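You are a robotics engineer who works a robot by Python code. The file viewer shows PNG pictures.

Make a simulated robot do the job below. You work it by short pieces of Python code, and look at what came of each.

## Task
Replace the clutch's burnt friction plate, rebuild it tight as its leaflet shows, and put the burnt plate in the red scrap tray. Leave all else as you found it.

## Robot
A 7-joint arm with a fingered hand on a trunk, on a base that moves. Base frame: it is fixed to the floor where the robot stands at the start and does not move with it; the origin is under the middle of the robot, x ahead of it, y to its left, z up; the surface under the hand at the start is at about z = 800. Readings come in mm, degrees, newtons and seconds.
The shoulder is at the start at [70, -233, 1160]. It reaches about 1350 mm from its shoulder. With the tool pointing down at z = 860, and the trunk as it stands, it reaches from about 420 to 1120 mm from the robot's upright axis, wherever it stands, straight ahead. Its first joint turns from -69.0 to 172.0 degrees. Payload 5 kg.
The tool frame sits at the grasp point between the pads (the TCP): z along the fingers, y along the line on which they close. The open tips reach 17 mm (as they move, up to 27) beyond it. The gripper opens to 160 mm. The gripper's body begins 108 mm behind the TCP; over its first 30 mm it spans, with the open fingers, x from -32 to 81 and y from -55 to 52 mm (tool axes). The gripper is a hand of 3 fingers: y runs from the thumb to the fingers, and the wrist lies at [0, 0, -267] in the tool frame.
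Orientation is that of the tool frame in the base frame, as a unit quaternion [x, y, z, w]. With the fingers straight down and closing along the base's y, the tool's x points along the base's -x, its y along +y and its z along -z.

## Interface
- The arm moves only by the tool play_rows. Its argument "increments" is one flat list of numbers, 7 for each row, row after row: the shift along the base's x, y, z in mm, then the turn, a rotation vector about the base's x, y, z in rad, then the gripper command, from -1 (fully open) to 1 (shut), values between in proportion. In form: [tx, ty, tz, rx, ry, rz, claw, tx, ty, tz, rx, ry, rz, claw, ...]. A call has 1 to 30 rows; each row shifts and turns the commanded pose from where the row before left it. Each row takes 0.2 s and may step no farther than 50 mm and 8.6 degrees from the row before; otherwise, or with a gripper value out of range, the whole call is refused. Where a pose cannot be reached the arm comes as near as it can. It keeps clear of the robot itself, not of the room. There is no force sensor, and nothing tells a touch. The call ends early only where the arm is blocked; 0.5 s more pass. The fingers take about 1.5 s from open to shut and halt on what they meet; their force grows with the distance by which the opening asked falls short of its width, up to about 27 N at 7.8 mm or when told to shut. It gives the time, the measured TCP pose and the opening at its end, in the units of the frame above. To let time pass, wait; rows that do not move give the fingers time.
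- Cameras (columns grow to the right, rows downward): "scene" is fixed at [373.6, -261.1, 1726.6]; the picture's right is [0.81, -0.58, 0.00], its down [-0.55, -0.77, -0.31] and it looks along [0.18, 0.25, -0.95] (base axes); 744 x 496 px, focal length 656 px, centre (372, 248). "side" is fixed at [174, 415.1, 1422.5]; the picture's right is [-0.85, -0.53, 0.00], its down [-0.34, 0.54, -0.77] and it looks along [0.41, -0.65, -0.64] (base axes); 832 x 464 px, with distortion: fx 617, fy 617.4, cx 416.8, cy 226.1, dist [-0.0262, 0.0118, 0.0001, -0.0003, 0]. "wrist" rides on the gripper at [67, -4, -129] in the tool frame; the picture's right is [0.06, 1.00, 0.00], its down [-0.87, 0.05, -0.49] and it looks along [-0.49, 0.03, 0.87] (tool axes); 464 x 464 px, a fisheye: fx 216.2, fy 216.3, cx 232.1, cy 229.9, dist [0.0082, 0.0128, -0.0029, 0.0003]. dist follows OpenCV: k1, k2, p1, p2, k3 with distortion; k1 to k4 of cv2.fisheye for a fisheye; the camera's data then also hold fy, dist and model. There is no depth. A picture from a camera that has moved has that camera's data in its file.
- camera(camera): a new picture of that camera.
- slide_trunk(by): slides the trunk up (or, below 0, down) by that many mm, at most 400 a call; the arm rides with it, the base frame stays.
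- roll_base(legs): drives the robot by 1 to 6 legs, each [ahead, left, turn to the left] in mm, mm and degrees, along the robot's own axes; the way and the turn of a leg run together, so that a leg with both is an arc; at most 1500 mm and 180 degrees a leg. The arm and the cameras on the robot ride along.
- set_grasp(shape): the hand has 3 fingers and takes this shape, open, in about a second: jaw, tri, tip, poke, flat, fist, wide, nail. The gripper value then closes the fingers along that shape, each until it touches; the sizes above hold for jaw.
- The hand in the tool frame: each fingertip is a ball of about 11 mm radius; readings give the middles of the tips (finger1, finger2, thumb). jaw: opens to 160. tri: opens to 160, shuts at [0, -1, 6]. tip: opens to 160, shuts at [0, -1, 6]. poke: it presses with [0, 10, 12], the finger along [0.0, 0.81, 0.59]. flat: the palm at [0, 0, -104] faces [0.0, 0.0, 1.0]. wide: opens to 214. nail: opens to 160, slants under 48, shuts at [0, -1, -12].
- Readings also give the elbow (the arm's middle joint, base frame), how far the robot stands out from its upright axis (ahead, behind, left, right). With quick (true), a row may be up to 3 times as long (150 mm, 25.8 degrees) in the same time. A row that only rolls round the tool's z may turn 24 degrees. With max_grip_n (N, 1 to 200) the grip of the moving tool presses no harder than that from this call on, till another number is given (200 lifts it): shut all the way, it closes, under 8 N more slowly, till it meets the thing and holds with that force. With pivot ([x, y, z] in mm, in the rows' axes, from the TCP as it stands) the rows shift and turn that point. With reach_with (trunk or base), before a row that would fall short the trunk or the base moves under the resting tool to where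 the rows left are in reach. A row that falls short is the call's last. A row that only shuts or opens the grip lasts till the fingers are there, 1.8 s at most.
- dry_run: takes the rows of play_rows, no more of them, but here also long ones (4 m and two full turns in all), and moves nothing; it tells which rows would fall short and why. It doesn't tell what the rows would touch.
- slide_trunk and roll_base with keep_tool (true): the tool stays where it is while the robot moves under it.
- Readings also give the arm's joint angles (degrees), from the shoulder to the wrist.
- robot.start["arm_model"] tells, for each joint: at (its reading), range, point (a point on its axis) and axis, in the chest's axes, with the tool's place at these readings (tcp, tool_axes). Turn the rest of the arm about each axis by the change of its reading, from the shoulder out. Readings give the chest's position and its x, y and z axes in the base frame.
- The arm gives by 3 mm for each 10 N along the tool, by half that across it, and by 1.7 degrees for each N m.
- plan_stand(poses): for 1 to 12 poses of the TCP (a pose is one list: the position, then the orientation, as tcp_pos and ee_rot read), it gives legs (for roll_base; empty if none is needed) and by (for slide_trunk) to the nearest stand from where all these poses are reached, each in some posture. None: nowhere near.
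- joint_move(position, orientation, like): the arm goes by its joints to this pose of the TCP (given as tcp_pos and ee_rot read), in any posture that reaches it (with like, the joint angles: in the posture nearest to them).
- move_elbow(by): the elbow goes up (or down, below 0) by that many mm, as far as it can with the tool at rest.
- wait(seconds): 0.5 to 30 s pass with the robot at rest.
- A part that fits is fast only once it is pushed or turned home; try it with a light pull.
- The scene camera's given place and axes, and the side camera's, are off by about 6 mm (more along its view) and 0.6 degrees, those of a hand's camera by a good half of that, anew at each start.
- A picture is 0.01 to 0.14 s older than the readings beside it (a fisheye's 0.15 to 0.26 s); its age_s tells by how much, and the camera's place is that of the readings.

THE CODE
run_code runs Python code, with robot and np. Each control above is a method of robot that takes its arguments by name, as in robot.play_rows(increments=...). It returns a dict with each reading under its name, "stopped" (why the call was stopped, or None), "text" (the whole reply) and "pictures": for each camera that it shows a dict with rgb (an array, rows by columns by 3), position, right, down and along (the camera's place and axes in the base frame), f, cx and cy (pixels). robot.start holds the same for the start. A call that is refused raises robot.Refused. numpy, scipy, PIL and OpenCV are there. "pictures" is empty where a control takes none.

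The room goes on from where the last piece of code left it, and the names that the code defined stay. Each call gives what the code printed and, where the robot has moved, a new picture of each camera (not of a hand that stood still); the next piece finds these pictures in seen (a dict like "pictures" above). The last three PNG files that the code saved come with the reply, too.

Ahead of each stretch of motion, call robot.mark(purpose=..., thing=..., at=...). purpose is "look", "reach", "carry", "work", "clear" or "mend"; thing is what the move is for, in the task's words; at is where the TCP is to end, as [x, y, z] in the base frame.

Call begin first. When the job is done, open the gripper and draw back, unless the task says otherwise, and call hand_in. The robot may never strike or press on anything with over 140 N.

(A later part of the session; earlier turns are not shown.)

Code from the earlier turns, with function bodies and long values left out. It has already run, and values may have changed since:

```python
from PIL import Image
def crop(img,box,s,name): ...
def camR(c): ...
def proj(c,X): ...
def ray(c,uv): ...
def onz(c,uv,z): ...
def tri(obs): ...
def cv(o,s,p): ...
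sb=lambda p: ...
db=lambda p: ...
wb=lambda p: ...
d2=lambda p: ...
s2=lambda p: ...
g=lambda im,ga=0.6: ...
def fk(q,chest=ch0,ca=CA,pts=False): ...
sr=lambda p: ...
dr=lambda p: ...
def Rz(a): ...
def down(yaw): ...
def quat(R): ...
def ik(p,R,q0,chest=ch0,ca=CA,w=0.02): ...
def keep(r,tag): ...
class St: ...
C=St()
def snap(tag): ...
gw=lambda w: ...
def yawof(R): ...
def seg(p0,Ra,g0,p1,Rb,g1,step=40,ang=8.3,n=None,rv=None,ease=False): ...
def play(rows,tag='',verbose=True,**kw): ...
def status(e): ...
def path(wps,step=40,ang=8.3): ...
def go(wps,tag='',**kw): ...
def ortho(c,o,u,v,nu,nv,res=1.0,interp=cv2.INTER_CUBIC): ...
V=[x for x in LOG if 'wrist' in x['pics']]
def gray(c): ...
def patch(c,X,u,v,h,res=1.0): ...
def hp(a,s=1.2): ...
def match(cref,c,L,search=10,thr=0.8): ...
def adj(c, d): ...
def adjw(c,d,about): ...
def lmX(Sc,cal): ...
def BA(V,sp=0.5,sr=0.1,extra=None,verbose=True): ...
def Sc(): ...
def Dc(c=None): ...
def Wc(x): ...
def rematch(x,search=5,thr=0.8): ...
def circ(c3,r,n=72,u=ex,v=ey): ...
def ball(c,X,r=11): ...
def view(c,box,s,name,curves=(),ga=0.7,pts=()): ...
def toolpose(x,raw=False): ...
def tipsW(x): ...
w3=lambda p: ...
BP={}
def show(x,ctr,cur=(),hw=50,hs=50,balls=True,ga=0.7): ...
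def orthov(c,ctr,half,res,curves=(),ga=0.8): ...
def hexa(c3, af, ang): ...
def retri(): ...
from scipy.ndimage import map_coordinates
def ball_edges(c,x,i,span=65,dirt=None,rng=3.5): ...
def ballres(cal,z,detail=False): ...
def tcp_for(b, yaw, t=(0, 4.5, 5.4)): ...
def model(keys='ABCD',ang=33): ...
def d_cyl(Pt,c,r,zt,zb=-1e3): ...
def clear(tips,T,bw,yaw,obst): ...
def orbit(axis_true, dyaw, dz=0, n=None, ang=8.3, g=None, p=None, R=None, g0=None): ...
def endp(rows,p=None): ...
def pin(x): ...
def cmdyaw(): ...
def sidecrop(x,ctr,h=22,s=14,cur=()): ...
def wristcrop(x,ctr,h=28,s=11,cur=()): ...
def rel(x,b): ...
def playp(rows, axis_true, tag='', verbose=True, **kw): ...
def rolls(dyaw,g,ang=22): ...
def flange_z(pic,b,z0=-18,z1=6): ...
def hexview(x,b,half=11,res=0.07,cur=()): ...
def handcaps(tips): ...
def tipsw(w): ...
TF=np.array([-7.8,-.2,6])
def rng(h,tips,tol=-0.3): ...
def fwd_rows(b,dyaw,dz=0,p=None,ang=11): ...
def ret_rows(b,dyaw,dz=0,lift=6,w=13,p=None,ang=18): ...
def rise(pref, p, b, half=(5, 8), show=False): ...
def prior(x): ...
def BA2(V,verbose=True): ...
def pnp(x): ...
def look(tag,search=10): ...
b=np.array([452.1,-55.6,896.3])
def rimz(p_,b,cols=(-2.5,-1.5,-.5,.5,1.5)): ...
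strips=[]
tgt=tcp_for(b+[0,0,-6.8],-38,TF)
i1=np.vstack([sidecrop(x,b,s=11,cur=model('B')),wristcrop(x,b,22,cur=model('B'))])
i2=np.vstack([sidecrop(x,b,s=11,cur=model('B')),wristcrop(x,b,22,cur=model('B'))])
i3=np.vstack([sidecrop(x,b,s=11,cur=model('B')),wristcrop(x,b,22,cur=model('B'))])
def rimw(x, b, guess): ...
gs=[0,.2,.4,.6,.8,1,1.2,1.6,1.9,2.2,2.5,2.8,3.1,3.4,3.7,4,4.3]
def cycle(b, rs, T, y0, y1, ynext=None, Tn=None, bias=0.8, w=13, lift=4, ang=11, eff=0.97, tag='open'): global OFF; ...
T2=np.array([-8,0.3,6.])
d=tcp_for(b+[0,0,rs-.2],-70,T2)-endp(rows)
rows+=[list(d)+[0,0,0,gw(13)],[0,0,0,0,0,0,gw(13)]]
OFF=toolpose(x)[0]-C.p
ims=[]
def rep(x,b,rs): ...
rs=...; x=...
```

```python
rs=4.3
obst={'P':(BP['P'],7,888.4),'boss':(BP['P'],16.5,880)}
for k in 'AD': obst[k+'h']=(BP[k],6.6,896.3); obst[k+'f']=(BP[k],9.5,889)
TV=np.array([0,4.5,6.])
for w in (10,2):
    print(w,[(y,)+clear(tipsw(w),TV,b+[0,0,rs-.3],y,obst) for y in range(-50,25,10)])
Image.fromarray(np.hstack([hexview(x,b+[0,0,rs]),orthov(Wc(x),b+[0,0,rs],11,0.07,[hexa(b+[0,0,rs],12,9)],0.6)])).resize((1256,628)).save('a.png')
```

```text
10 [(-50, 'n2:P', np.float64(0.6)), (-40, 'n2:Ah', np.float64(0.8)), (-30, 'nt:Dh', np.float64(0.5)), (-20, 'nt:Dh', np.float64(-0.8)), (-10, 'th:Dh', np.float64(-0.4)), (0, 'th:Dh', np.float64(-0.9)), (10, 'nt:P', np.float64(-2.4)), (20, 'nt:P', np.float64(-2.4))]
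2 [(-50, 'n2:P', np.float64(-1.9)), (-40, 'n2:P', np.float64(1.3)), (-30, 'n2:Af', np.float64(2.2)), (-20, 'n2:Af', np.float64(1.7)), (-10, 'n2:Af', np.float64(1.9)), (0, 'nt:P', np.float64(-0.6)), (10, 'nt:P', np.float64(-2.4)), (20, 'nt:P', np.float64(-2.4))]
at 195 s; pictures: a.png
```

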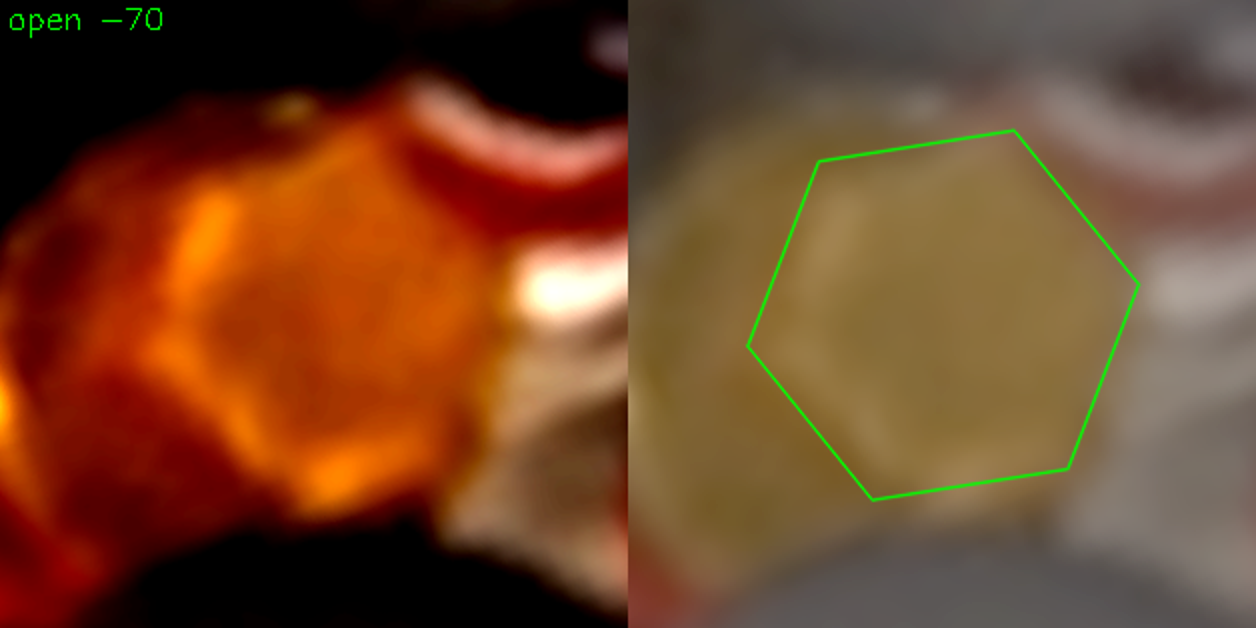

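```python
TV=np.array([0,4.0,6.])
tgt=tcp_for(b+[0,0,rs+0.5],-26,TV)
robot.mark(purpose='reach',thing='clutch bolt',at=list(map(float,tgt+OFF)))
rows=path([dict(p=C.p+[0,0,9]),dict(p=tgt+[0,0,11],R=down(-26),w=9),dict(p=tgt,n=3),dict(n=1)])
e=play(rows,'open',max_grip_n=5); x=look('open'); OFF=toolpose(x)[0]-C.p; print(rel(x,b+[0,0,rs]),OFF)
i1=np.vstack([sidecrop(x,b,s=11,cur=model('B')),wristcrop(x,b,22,cur=model('B'))])
d=tcp_for(b+[0,0,rs+0.5],-26,TV)-C.p; print(d)
robot.mark(purpose='work',thing='clutch bolt',at=list(map(float,tgt+OFF+[0,0,5])))
e=play([list(d)+[0,0,0,C.g],[0,0,0,0,0,0,1],[0,0,0,0,0,0,1],[0,0,0,0,0,0,1]],'shut')
x=look('shut'); print(rel(x,b+[0,0,rs]),toolpose(x)[0]-C.p); i2=np.vstack([sidecrop(x,b,s=11,cur=model('B')),wristcrop(x,b,22,cur=model('B'))])
e=play(orbit(b,15,5,n=5,g=1)+[[0,0,0,0,0,0,1]],'lift')
x=look('lift'); print(rel(x,b+[0,0,rs]),toolpose(x)[0]-C.p); i3=np.vstack([sidecrop(x,b,s=11,cur=model('B')),wristcrop(x,b,22,cur=model('B'))])
Image.fromarray(np.hstack([i1,i2,i3])).save('a.png')
```

```text
open t 197.1 pos [450.7 -59.  906.5] err [ 0.83 -1.12 -3.29] rerr [-0.14 -0.09  0.46] yaw -25.5 w 10.0 
   tips [[15.6, 14.7, 6.1], [-15.4, 15.3, 5.4], [0.1, -16.6, 5.5]] q [ 121.7   24.6 -118.3  115.6  -65.3   19.4  113.8]
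[0.5 4.  5.6] [ 0.94 -1.53 -3.59]
[-0.46  0.22  0.9 ]
shut t 198.4 pos [450.  -59.4 907.9] err [ 0.59 -1.74 -2.79] rerr [-0.14 -0.09  0.46] yaw -25.5 w 0.0 
   tips [[15.2, 11.0, 6.1], [-15.9, 9.1, 6.0], [0.3, -13.1, 4.9]] q [ 121.8   24.6 -118.2  115.6  -65.4   19.5  113.8]
[-0.06  4.    6.7 ] [ 0.88 -1.51 -3.39]
lift t 200.1 pos [450.7 -59.8 912.7] err [ 0.3  -1.8  -2.99] rerr [-0.23  0.02  0.33] yaw -10.7 w 0.0 
   tips [[15.6, 10.1, 6.9], [-15.1, 8.1, 5.2], [0.5, -10.2, 5.3]] q [ 122.9   24.2 -119.3  115.5  -64.6   20.3   99. ]
[ 0.05  4.4  11.26] [ 0.91 -1.84 -3.8 ]
at 200 s; pictures: scene, wrist, side, a.png
```

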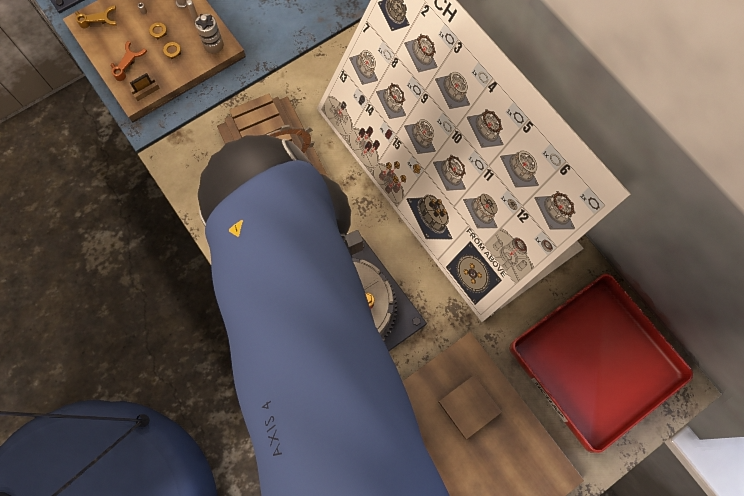

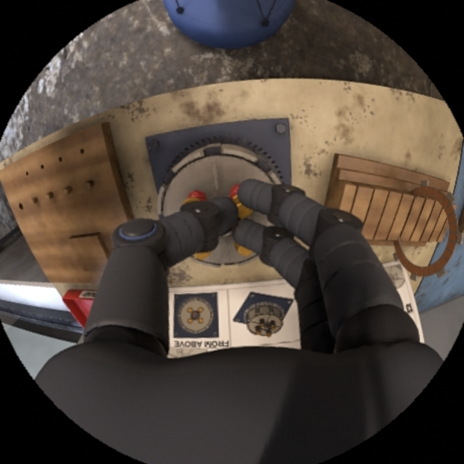

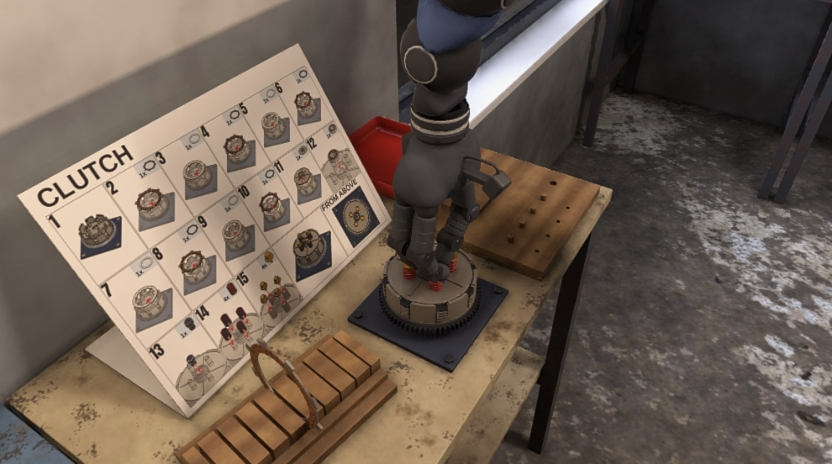

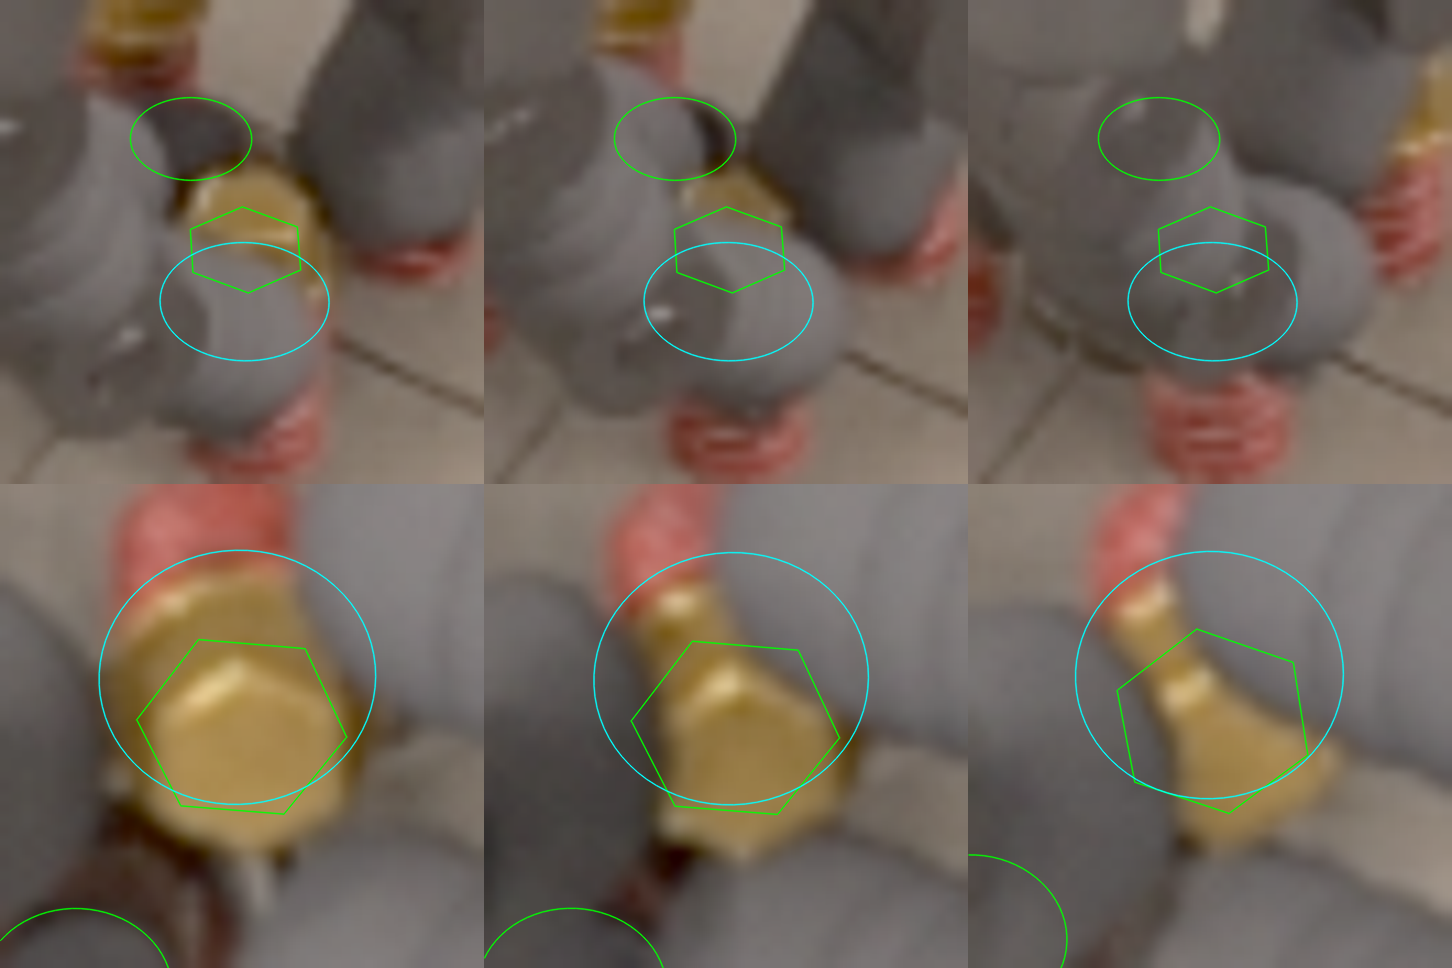

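```python
OFF=np.array([0.9,-1.5,-3.5])
tgt=tcp_for(b+[0,0,rs+0.9],-78,TV)
robot.mark(purpose='work',thing='clutch bolt',at=list(map(float,tgt+OFF)))
rows=[[0,0,0,0,0,0,gw(9)]]+orbit(b,-78-cmdyaw(),0,ang=16,g=gw(9)); d=tgt-endp(rows); rows+=[list(d)+[0,0,0,gw(9)],[0,0,0,0,0,0,gw(9)]]
e=play(rows,'open',quick=True,max_grip_n=9); x=look('open'); OFF=toolpose(x)[0]-C.p; print(rel(x,b+[0,0,rs]),OFF,rimz(x['pics']['side'],b)[2:])
def hv2(x,rs,b=None):
    b=globals()['b'] if b is None else b
    return np.vstack([hexview(x,b+[0,0,rs]),orthov(Wc(x),b+[0,0,rs],11,0.07,[],0.6)])
hv=[hv2(x,rs)]
d=tcp_for(b+[0,0,rs+0.9],-78,TV)-C.p
e=play([list(d)+[0,0,0,C.g],[0,0,0,0,0,0,1],[0,0,0.5,0,0,0,1],[0,0,0,0,0,0,1],[0,0,0,0,0,0,1],[0,0,0,0,0,0,1]]+orbit(b,30,0.1,g=1,p=C.p+d+[0,0,.5]),'t')
x=look('t'); print(rel(x,b+[0,0,rs]),toolpose(x)[0]-C.p); hv.append(hv2(x,rs))
for i in range(3):
    e=play(orbit(b,30,0.1,g=1),'t'); x=look('t'); print(rel(x,b+[0,0,rs]),toolpose(x)[0]-C.p); hv.append(hv2(x,rs))
Image.fromarray(np.hstack(hv)).save('a.png')
```

```text
open t 202.5 pos [447.3 -54.9 907.6] err [ 0.01  0.03 -3.4 ] rerr [0.13 0.34 0.75] yaw -77.2 w 10.1 
   tips [[15.8, 14.2, 7.2], [-14.5, 15.2, 6.3], [0.2, -16.8, 4.5]] q [ 118.9   25.7 -114.1  115.2  -69.2   18.8  165. ]
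[-1.28  3.84  7.65] [ 0.82 -0.28 -2.73] (array([-12.2 ,  -8.45,  -2.95]), np.float64(-4.449999999999864))
t t 205.1 pos [446.9 -57.8 907.6] err [-1.41  0.2  -3.23] rerr [-0.3  -0.12  0.71] yaw -47.3 w 1.5 
   tips [[15.2, 4.5, 3.4], [-15.0, 6.9, 4.5], [-0.4, -10.7, 3.7]] q [ 120.4   25.2 -116.4  115.7  -67.4   19.1  135.4]
[-0.28  4.9   7.04] [-0.2  -0.48 -3.2 ]
t t 206.2 pos [449.4 -60.  908.5] err [-0.65 -0.88 -2.43] rerr [-0.11  0.02  0.64] yaw -17.4 w 1.1 
   tips [[14.8, 5.6, 5.1], [-15.0, 6.9, 4.5], [-0.4, -10.7, 3.7]] q [ 122.1   24.6 -118.9  115.6  -64.8   19.9  105.6]
[-0.28  4.96  7.07] [ 0.11 -1.04 -3.26]
t t 207.3 pos [451.2 -59.3 908.6] err [-0.92 -0.07 -2.43] rerr [-0.02  0.23  0.63] yaw 12.6 w 1.1 
   tips [[15.1, 3.5, 4.1], [-15.0, 6.9, 4.5], [-0.4, -10.7, 3.7]] q [ 124.    23.6 -121.5  115.4  -62.2   21.    75.9]
[-0.33  4.76  7.21] [ 0.51 -1.1  -3.21]
t t 208.5 pos [453.8 -59.6 908.5] err [-0.16 -1.31 -2.63] rerr [-0.11 -0.04  0.92] yaw 42.9 w 0.0 
   tips [[15.2, 4.2, 5.1], [-15.0, 6.6, 4.7], [-0.4, -10.7, 3.7]] q [ 125.6   22.6 -123.9  115.5  -59.7   21.4   46.2]
[-0.5   4.91  8.08] [ 1.06 -1.26 -2.44]
at 208 s; pictures: scene, wrist, side, a.png
```

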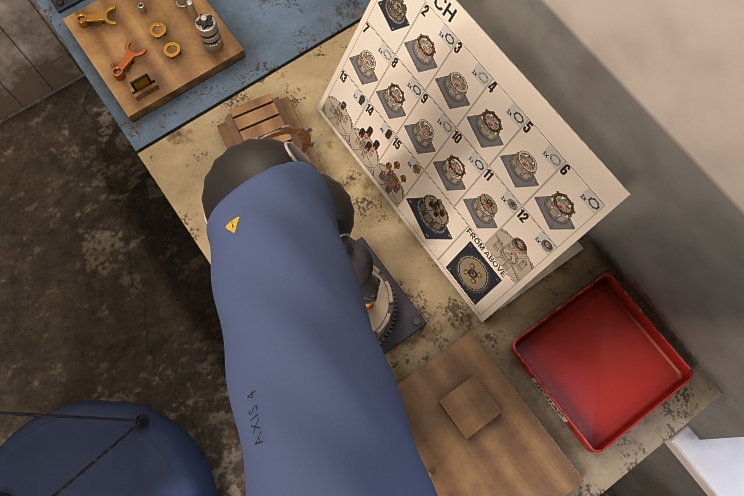

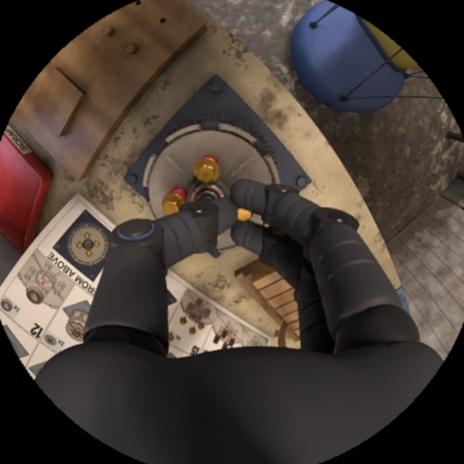

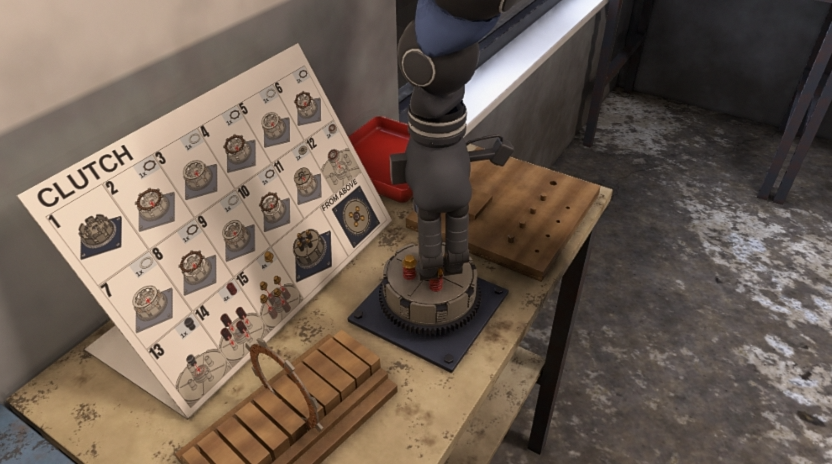

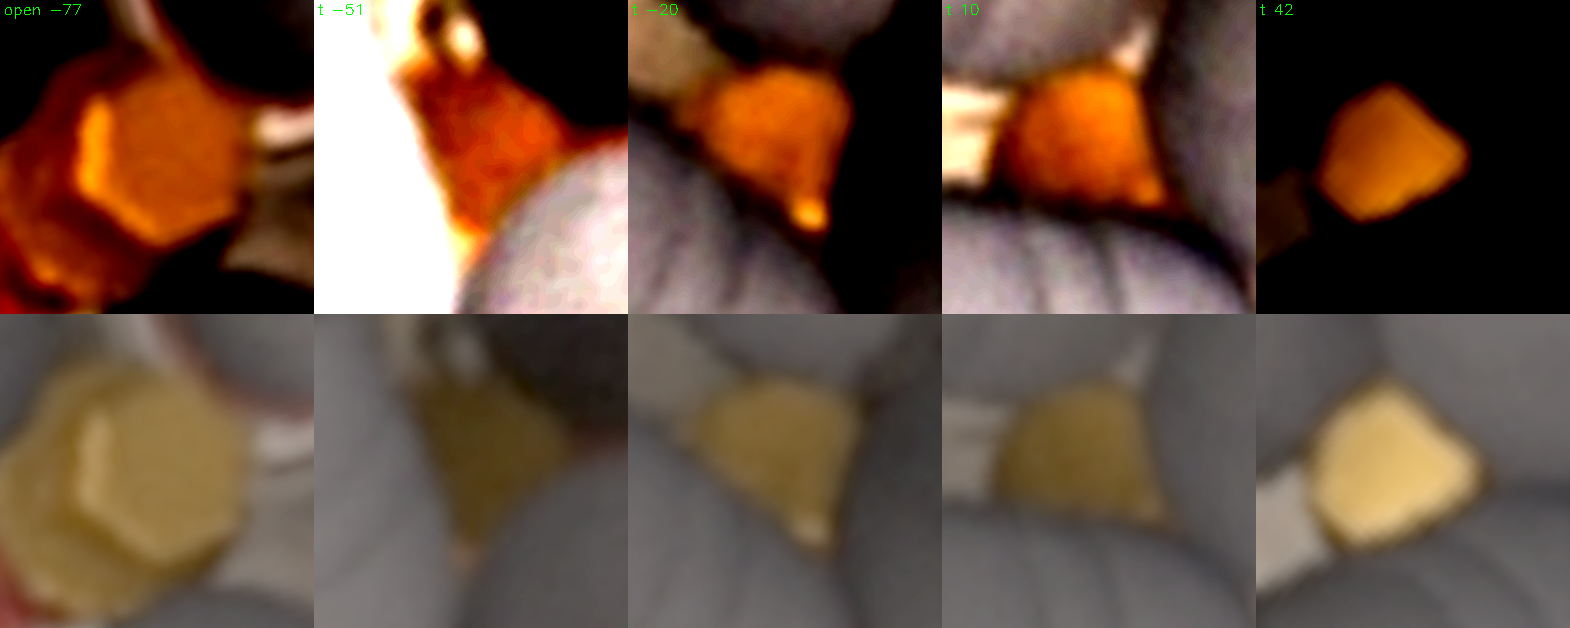

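```python
OFF=np.array([0.6,-1.2,-3.0])
e=play(orbit(b,108,-0.3,g=1,ang=12),'t',quick=True); x=look('t'); print(rel(x,b+[0,0,rs]),toolpose(x)[0]-C.p); hv=[hv2(x,rs)]
e=play(orbit(b,105,0.3,g=1,ang=12),'t',quick=True); x=look('t'); print(rel(x,b+[0,0,rs]),toolpose(x)[0]-C.p); hv.append(hv2(x,rs))
print(C.r['text'])
Image.fromarray(np.hstack(hv)).save('a.png'); show(x,b,model('B'),30,30,balls=False,ga=0.55); Image.fromarray(np.hstack(hv)).save('c.png')
```

```text
t t 210.7 pos [453.4 -50.3 908.1] err [-1.04  0.56 -2.73] rerr [0.14 0.08 0.45] yaw 150.5 w 0.0 
   tips [[15.2, 4.2, 5.1], [-14.8, 7.4, 5.3], [0.1, -10.1, 4.4]] q [ 127.6   20.6 -126.7  115.2  -56.    22.8  -60.3]
[-0.37  6.12  8.19] [ 1.33  0.17 -2.05]
t t 212.8 pos [447.5 -54.1 907.8] err [ 0.18 -1.62 -3.33] rerr [-0.3   0.2   0.62] yaw -104.4 w 0.0 
   tips [[15.3, 3.4, 4.3], [-15.6, 7.7, 5.3], [0.4, -10.6, 3.6]] q [ 130.    19.2 -129.9  116.4  -52.5   23.4 -163.7]
[-0.42  5.03  7.61] [ 0.11 -1.23 -2.92]
time_s: 212.8
tcp_pos: [447.5, -54.1, 907.8]
ee_rot: [0.79, 0.613, -0.003, 0.001]
width: 0.0
shape: jaw
fingertips: [[15.3, 3.4, 4.3], [-15.6, 7.7, 5.3], [0.4, -10.6, 3.6]]
joint angles: [130.0, 19.2, -129.9, 116.4, -52.5, 23.4, -163.7]
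elbow: [275.4, -388.1, 1487.3]
joints allow a turn about the tool's z of: [340.0, -10.0]
trunk travel left (down, up): [-550.0, 390.0]
robot x, y, heading: [-223.2, -0.1, 0.2]
stands out: [733.0, 280.0, 280.0, 486.0]
chest position: [-216.9, -3.9, 1158.7]
chest axes: [[1.0, 0.0039, -0.0037], [-0.0039, 1.0, 0.0029], [0.0037, -0.0029, 1.0]]
at 213 s; pictures: scene, wrist, side, a.png, b.png, c.png
```

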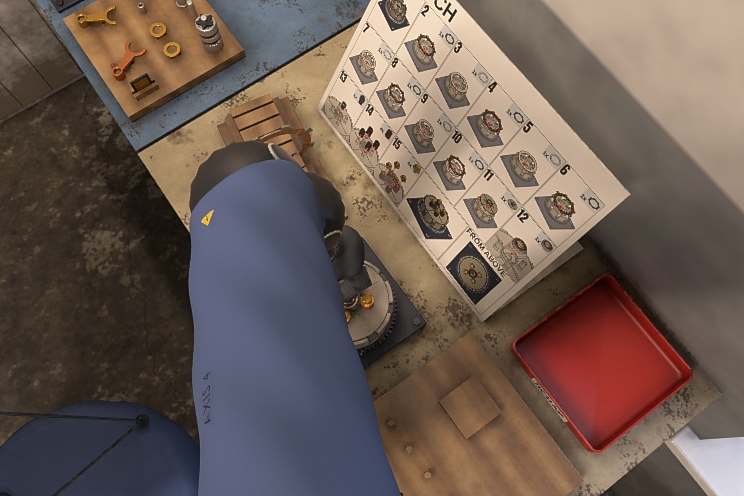

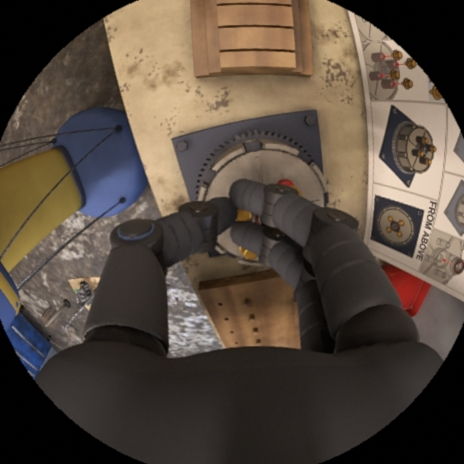

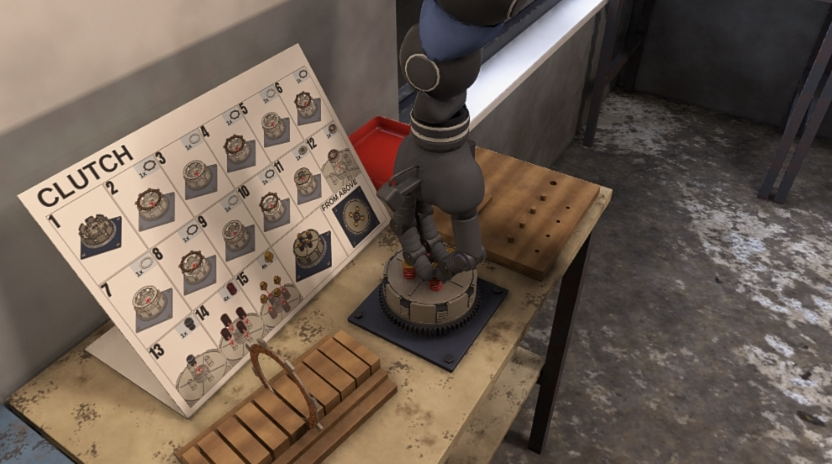

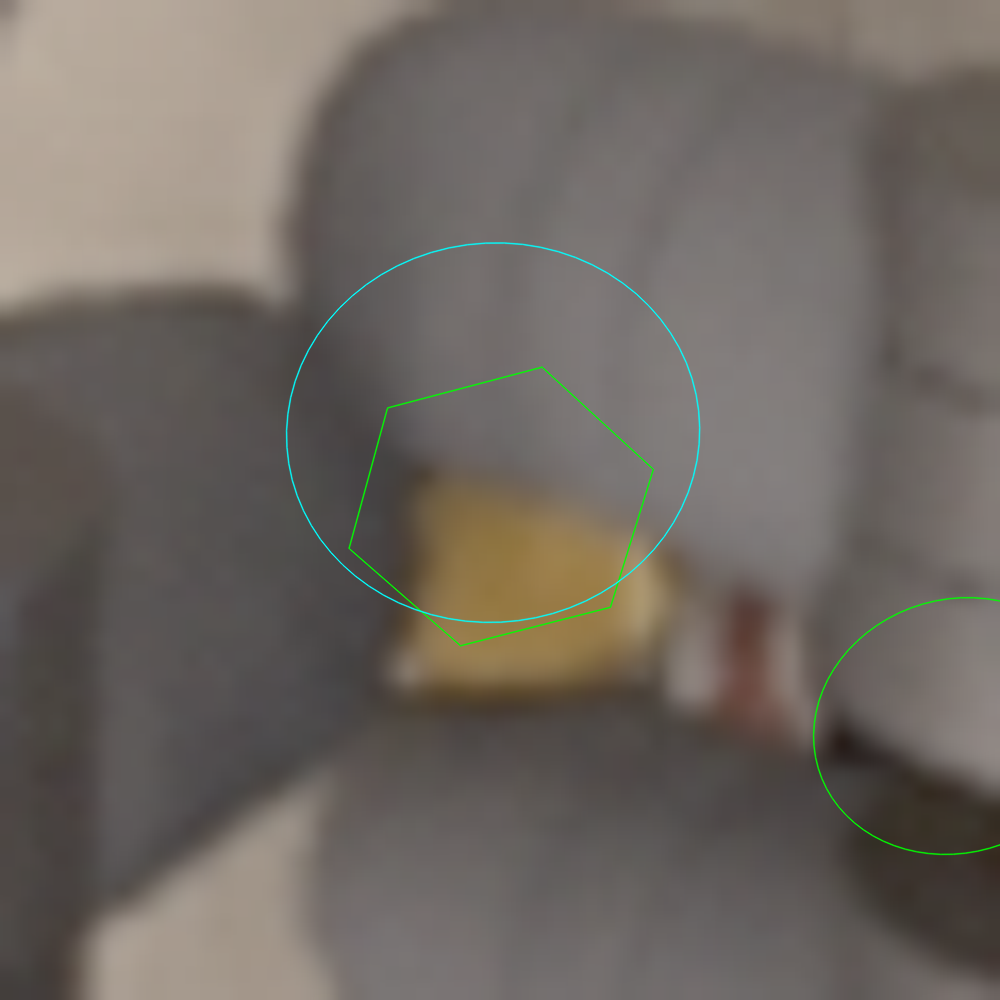

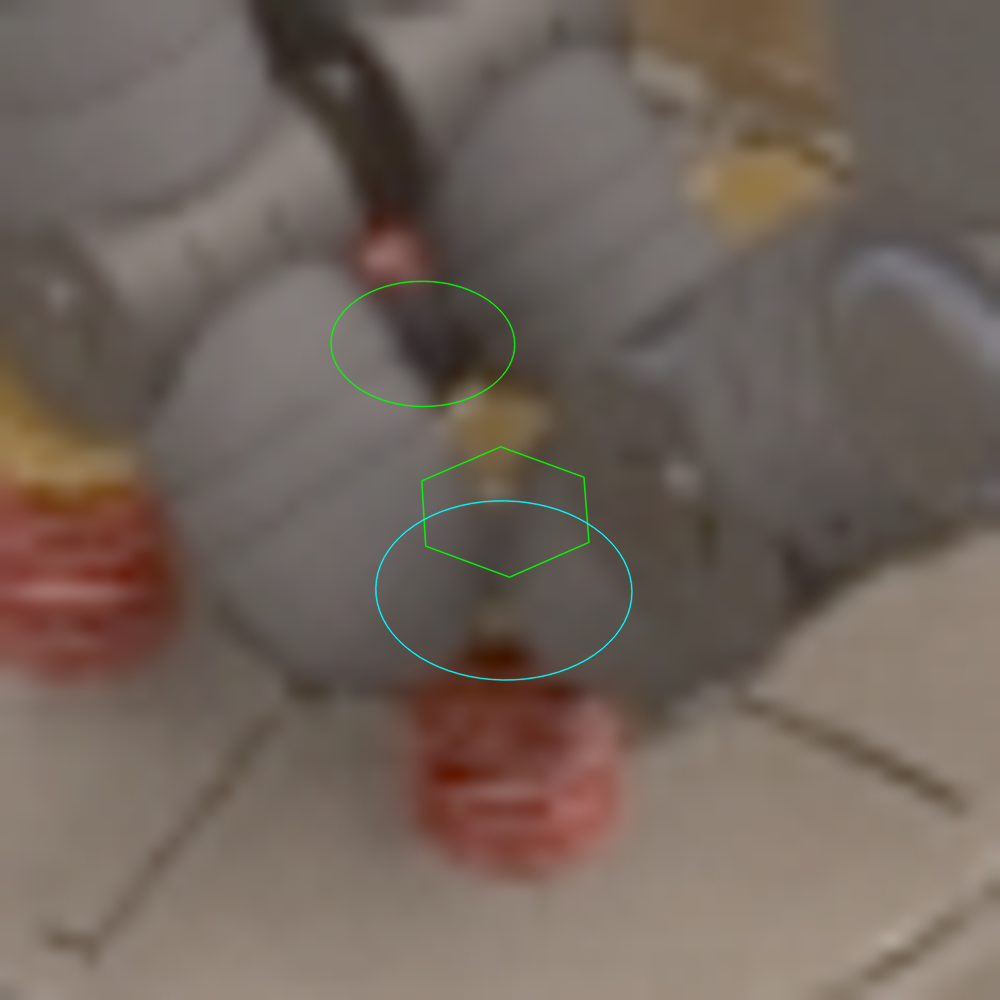

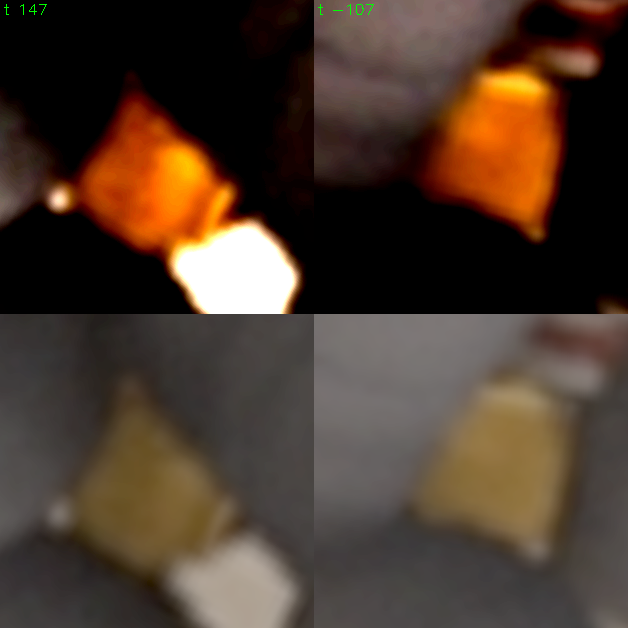

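```python
robot.mark(purpose='work',thing='clutch bolt',at=list(map(float,C.p+OFF+[0,0,8])))
e=play([[0,0,1.5,0,0,0,1]]*2+[[0,0,0,0,0,0,1]],'pull'); x=look('pull'); print(rel(x,b+[0,0,rs]),toolpose(x)[0]-C.p); i1=np.vstack([sidecrop(x,b,s=11,cur=model('B')),wristcrop(x,b,22,cur=model('B'))])
e=play([[0,0,2,0,0,0,1]]*3+[[0,0,0,0,0,0,1]],'pull'); x=look('pull'); print(rel(x,b+[0,0,rs]),toolpose(x)[0]-C.p); i2=np.vstack([sidecrop(x,b,s=11,cur=model('B')),wristcrop(x,b,22,cur=model('B'))])
Image.fromarray(np.hstack([i1,i2])).save('a.png')
```

```text
pull t 213.7 pos [446.7 -54.  908.9] err [-0.62 -1.52 -5.23] rerr [-0.14  0.18  0.78] yaw -104.2 w 0.0 
   tips [[15.3, 3.4, 4.3], [-15.6, 7.7, 5.3], [0.4, -10.6, 3.6]] q [ 130.1   19.3 -129.8  116.5  -52.4   23.5 -164. ]
[-0.45  5.18  8.55] [-0.1  -1.4  -4.97]
pull t 214.9 pos [445.9 -53.3 915.1] err [-1.42 -0.82 -5.03] rerr [0.09 0.07 0.62] yaw -104.4 w 0.0 
   tips [[15.0, 3.8, 5.8], [-15.3, 7.8, 5.9], [0.3, -8.9, 4.6]] q [ 130.6   19.5 -129.5  116.5  -52.6   24.  -164. ]
[-1.58  4.93 15.1 ] [ 0.44 -0.38 -4.42]
at 215 s; pictures: scene, wrist, side, a.png
```

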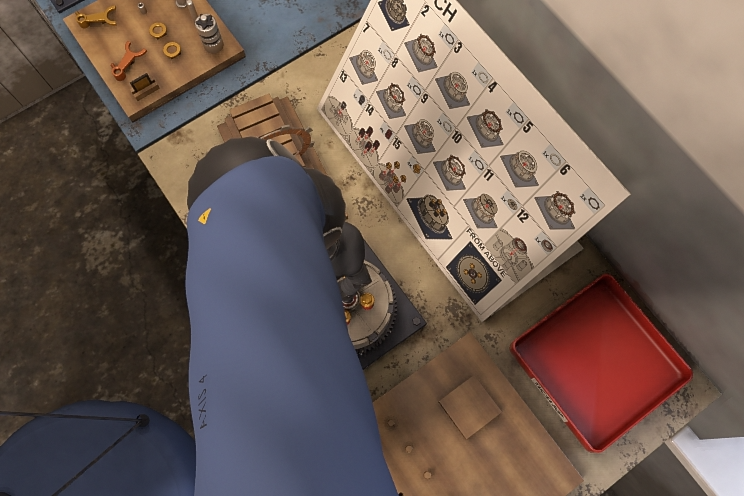

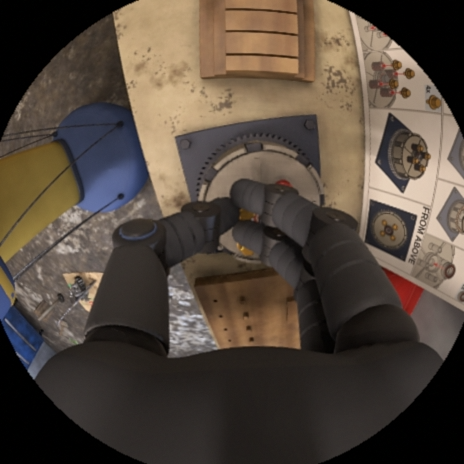

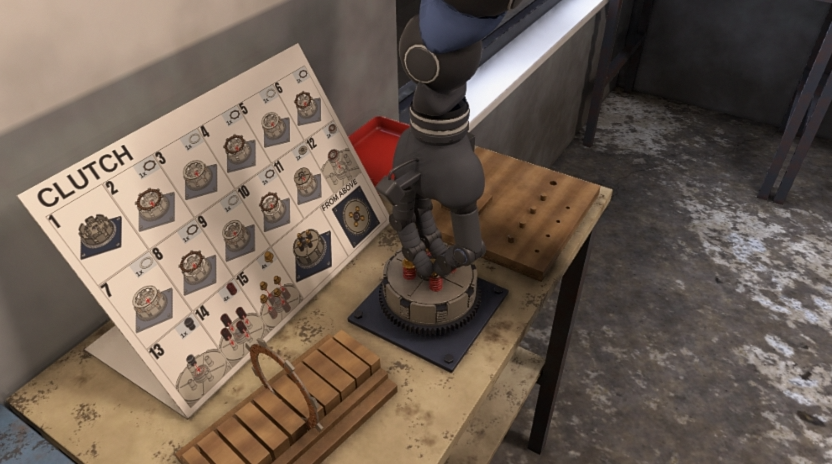

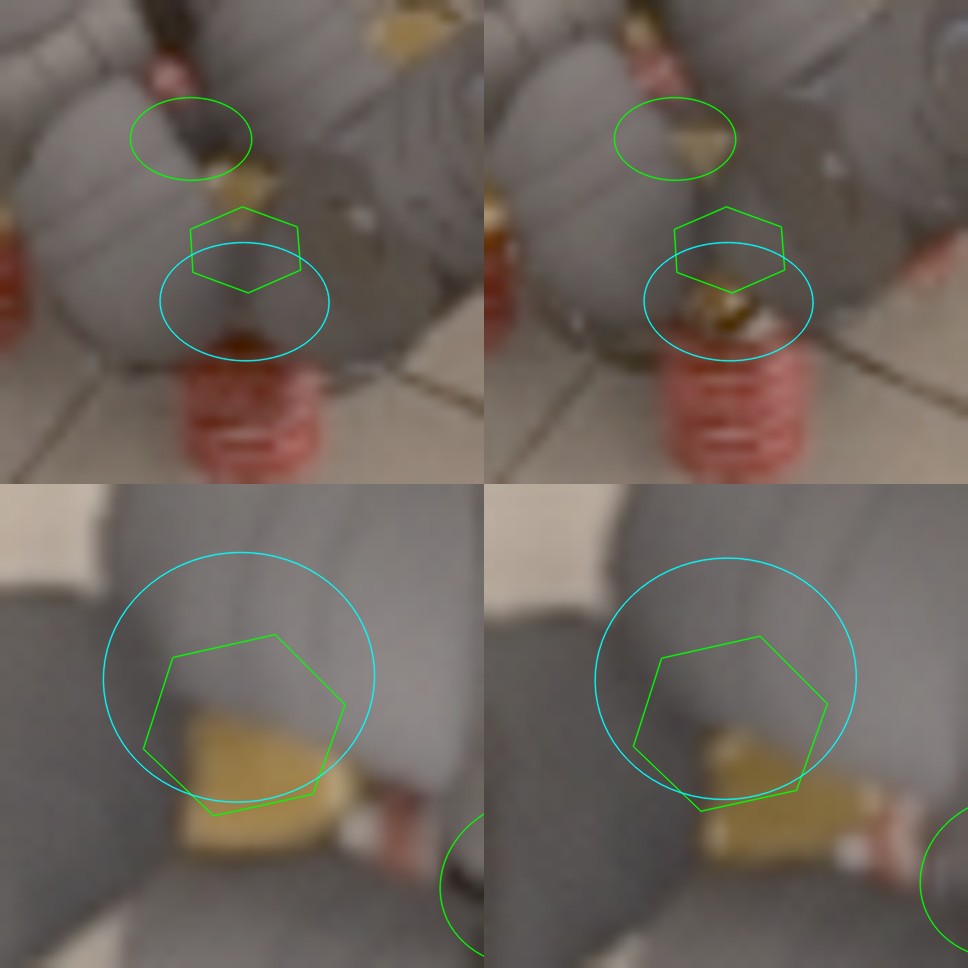

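```python
show(x,b+[0,0,5],[],30,28,balls=False,ga=0.5)
c=Sc(); c=dict(c,rgb=x['pics']['scene']['rgb']); u=proj(c,b)[0].round().astype(int); view(c,(u[0]-40,u[1]-40,u[0]+60,u[1]+40),9,'c.png')
```

```text
at 215 s; pictures: a.png, b.png, c.png
```

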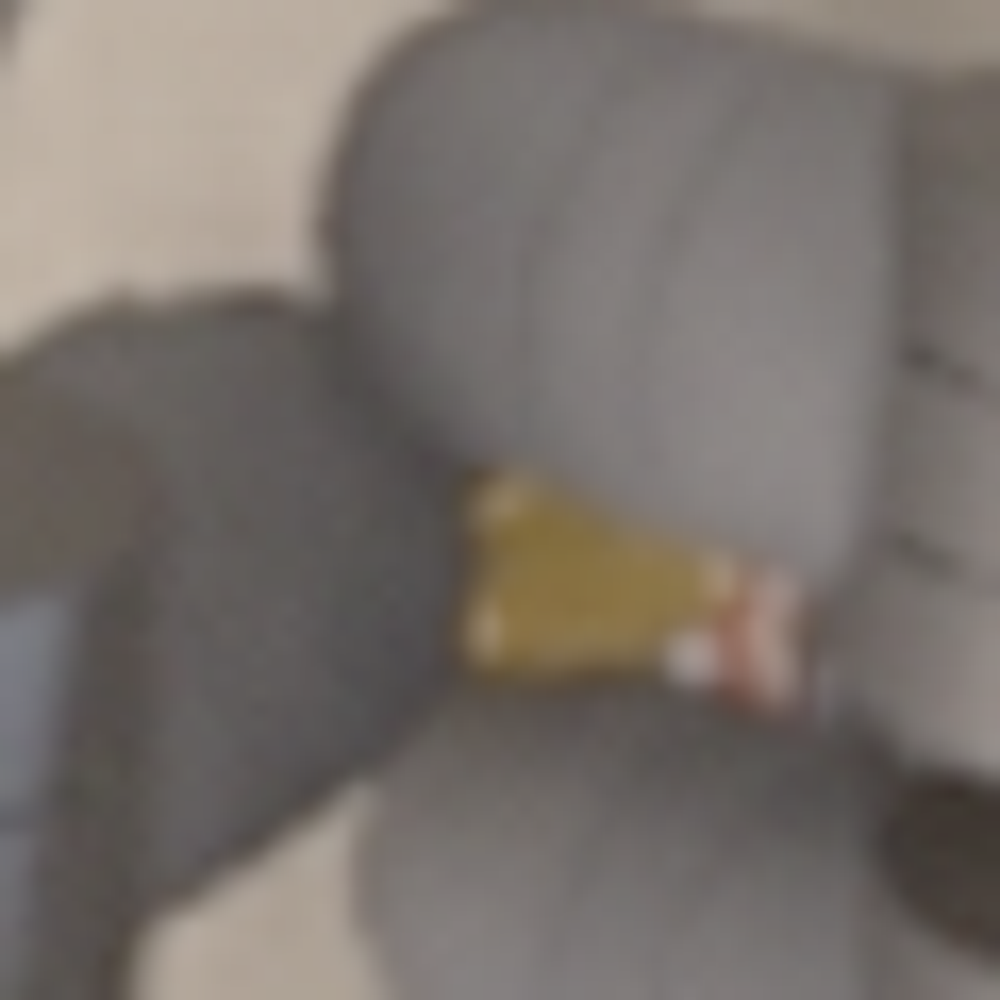

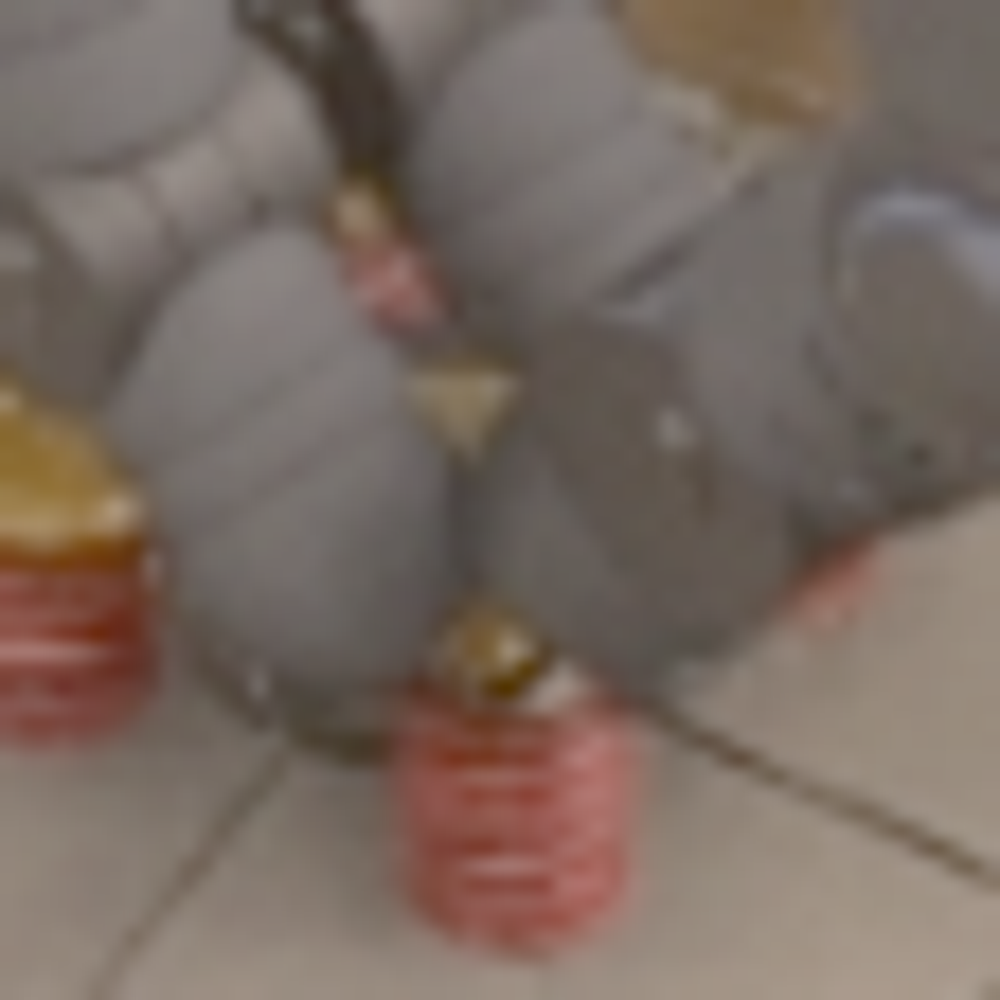

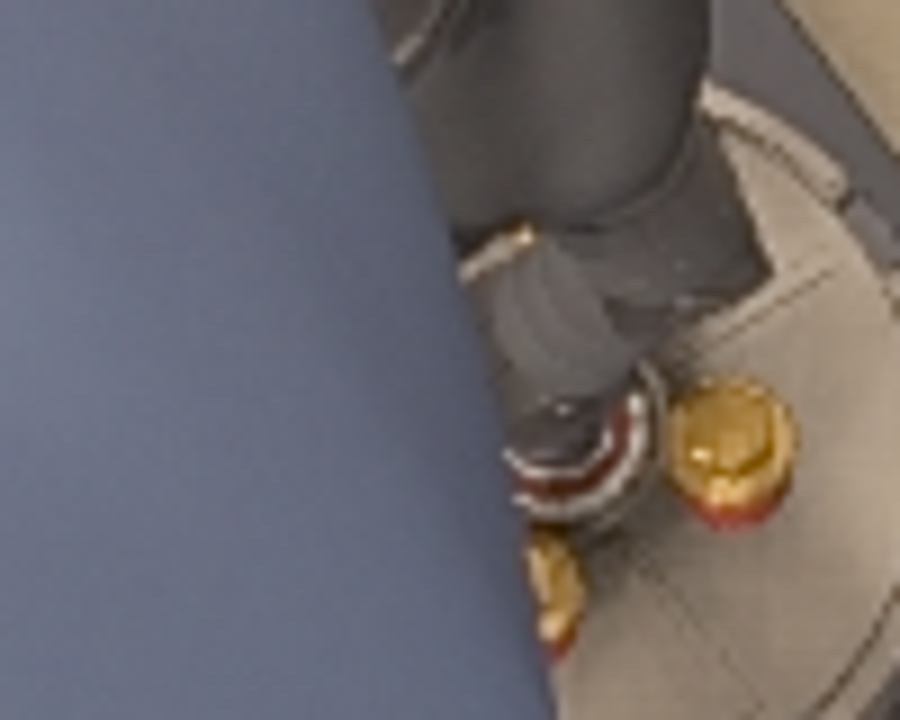

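```python
print(C.p,C.g,cmdyaw(),OFF)
print(C.r['text'])
```

```text
[447.32 -52.48 920.13] 1 -105.00000000000003 [ 0.6 -1.2 -3. ]
time_s: 214.9
tcp_pos: [445.9, -53.3, 915.1]
ee_rot: [0.79, 0.613, 0.0, -0.001]
width: 0.0
shape: jaw
fingertips: [[15.0, 3.8, 5.8], [-15.3, 7.8, 5.9], [0.3, -8.9, 4.6]]
joint angles: [130.6, 19.5, -129.5, 116.5, -52.6, 24.0, -164.0]
elbow: [275.9, -390.5, 1490.7]
joints allow a turn about the tool's z of: [340.0, -10.0]
trunk travel left (down, up): [-550.0, 390.0]
robot x, y, heading: [-223.2, 0.0, 0.2]
stands out: [733.0, 280.0, 280.0, 489.0]
chest position: [-216.5, -4.1, 1159.2]
chest axes: [[1.0, 0.004, -0.0043], [-0.004, 1.0, 0.0027], [0.0043, -0.0027, 1.0]]
at 215 s; pictures: none, as the robot has not moved
```

```python
x=look('lift')
print(toolpose(x)[0],yawof(toolpose(x)[1]),x['tips'])
show(x,b+[0,0,5],[],hw=45,hs=40,balls=False)
view(x['pics']['wrist'],(0,0,464,464),2,'c.png')
```

```text
[447.73 -52.79 915.75] -104.35648524561228 [[ 15.    3.8   5.8]
 [-15.3   7.8   5.9]
 [  0.3  -8.9   4.6]]
at 215 s; pictures: a.png, b.png, c.png
```

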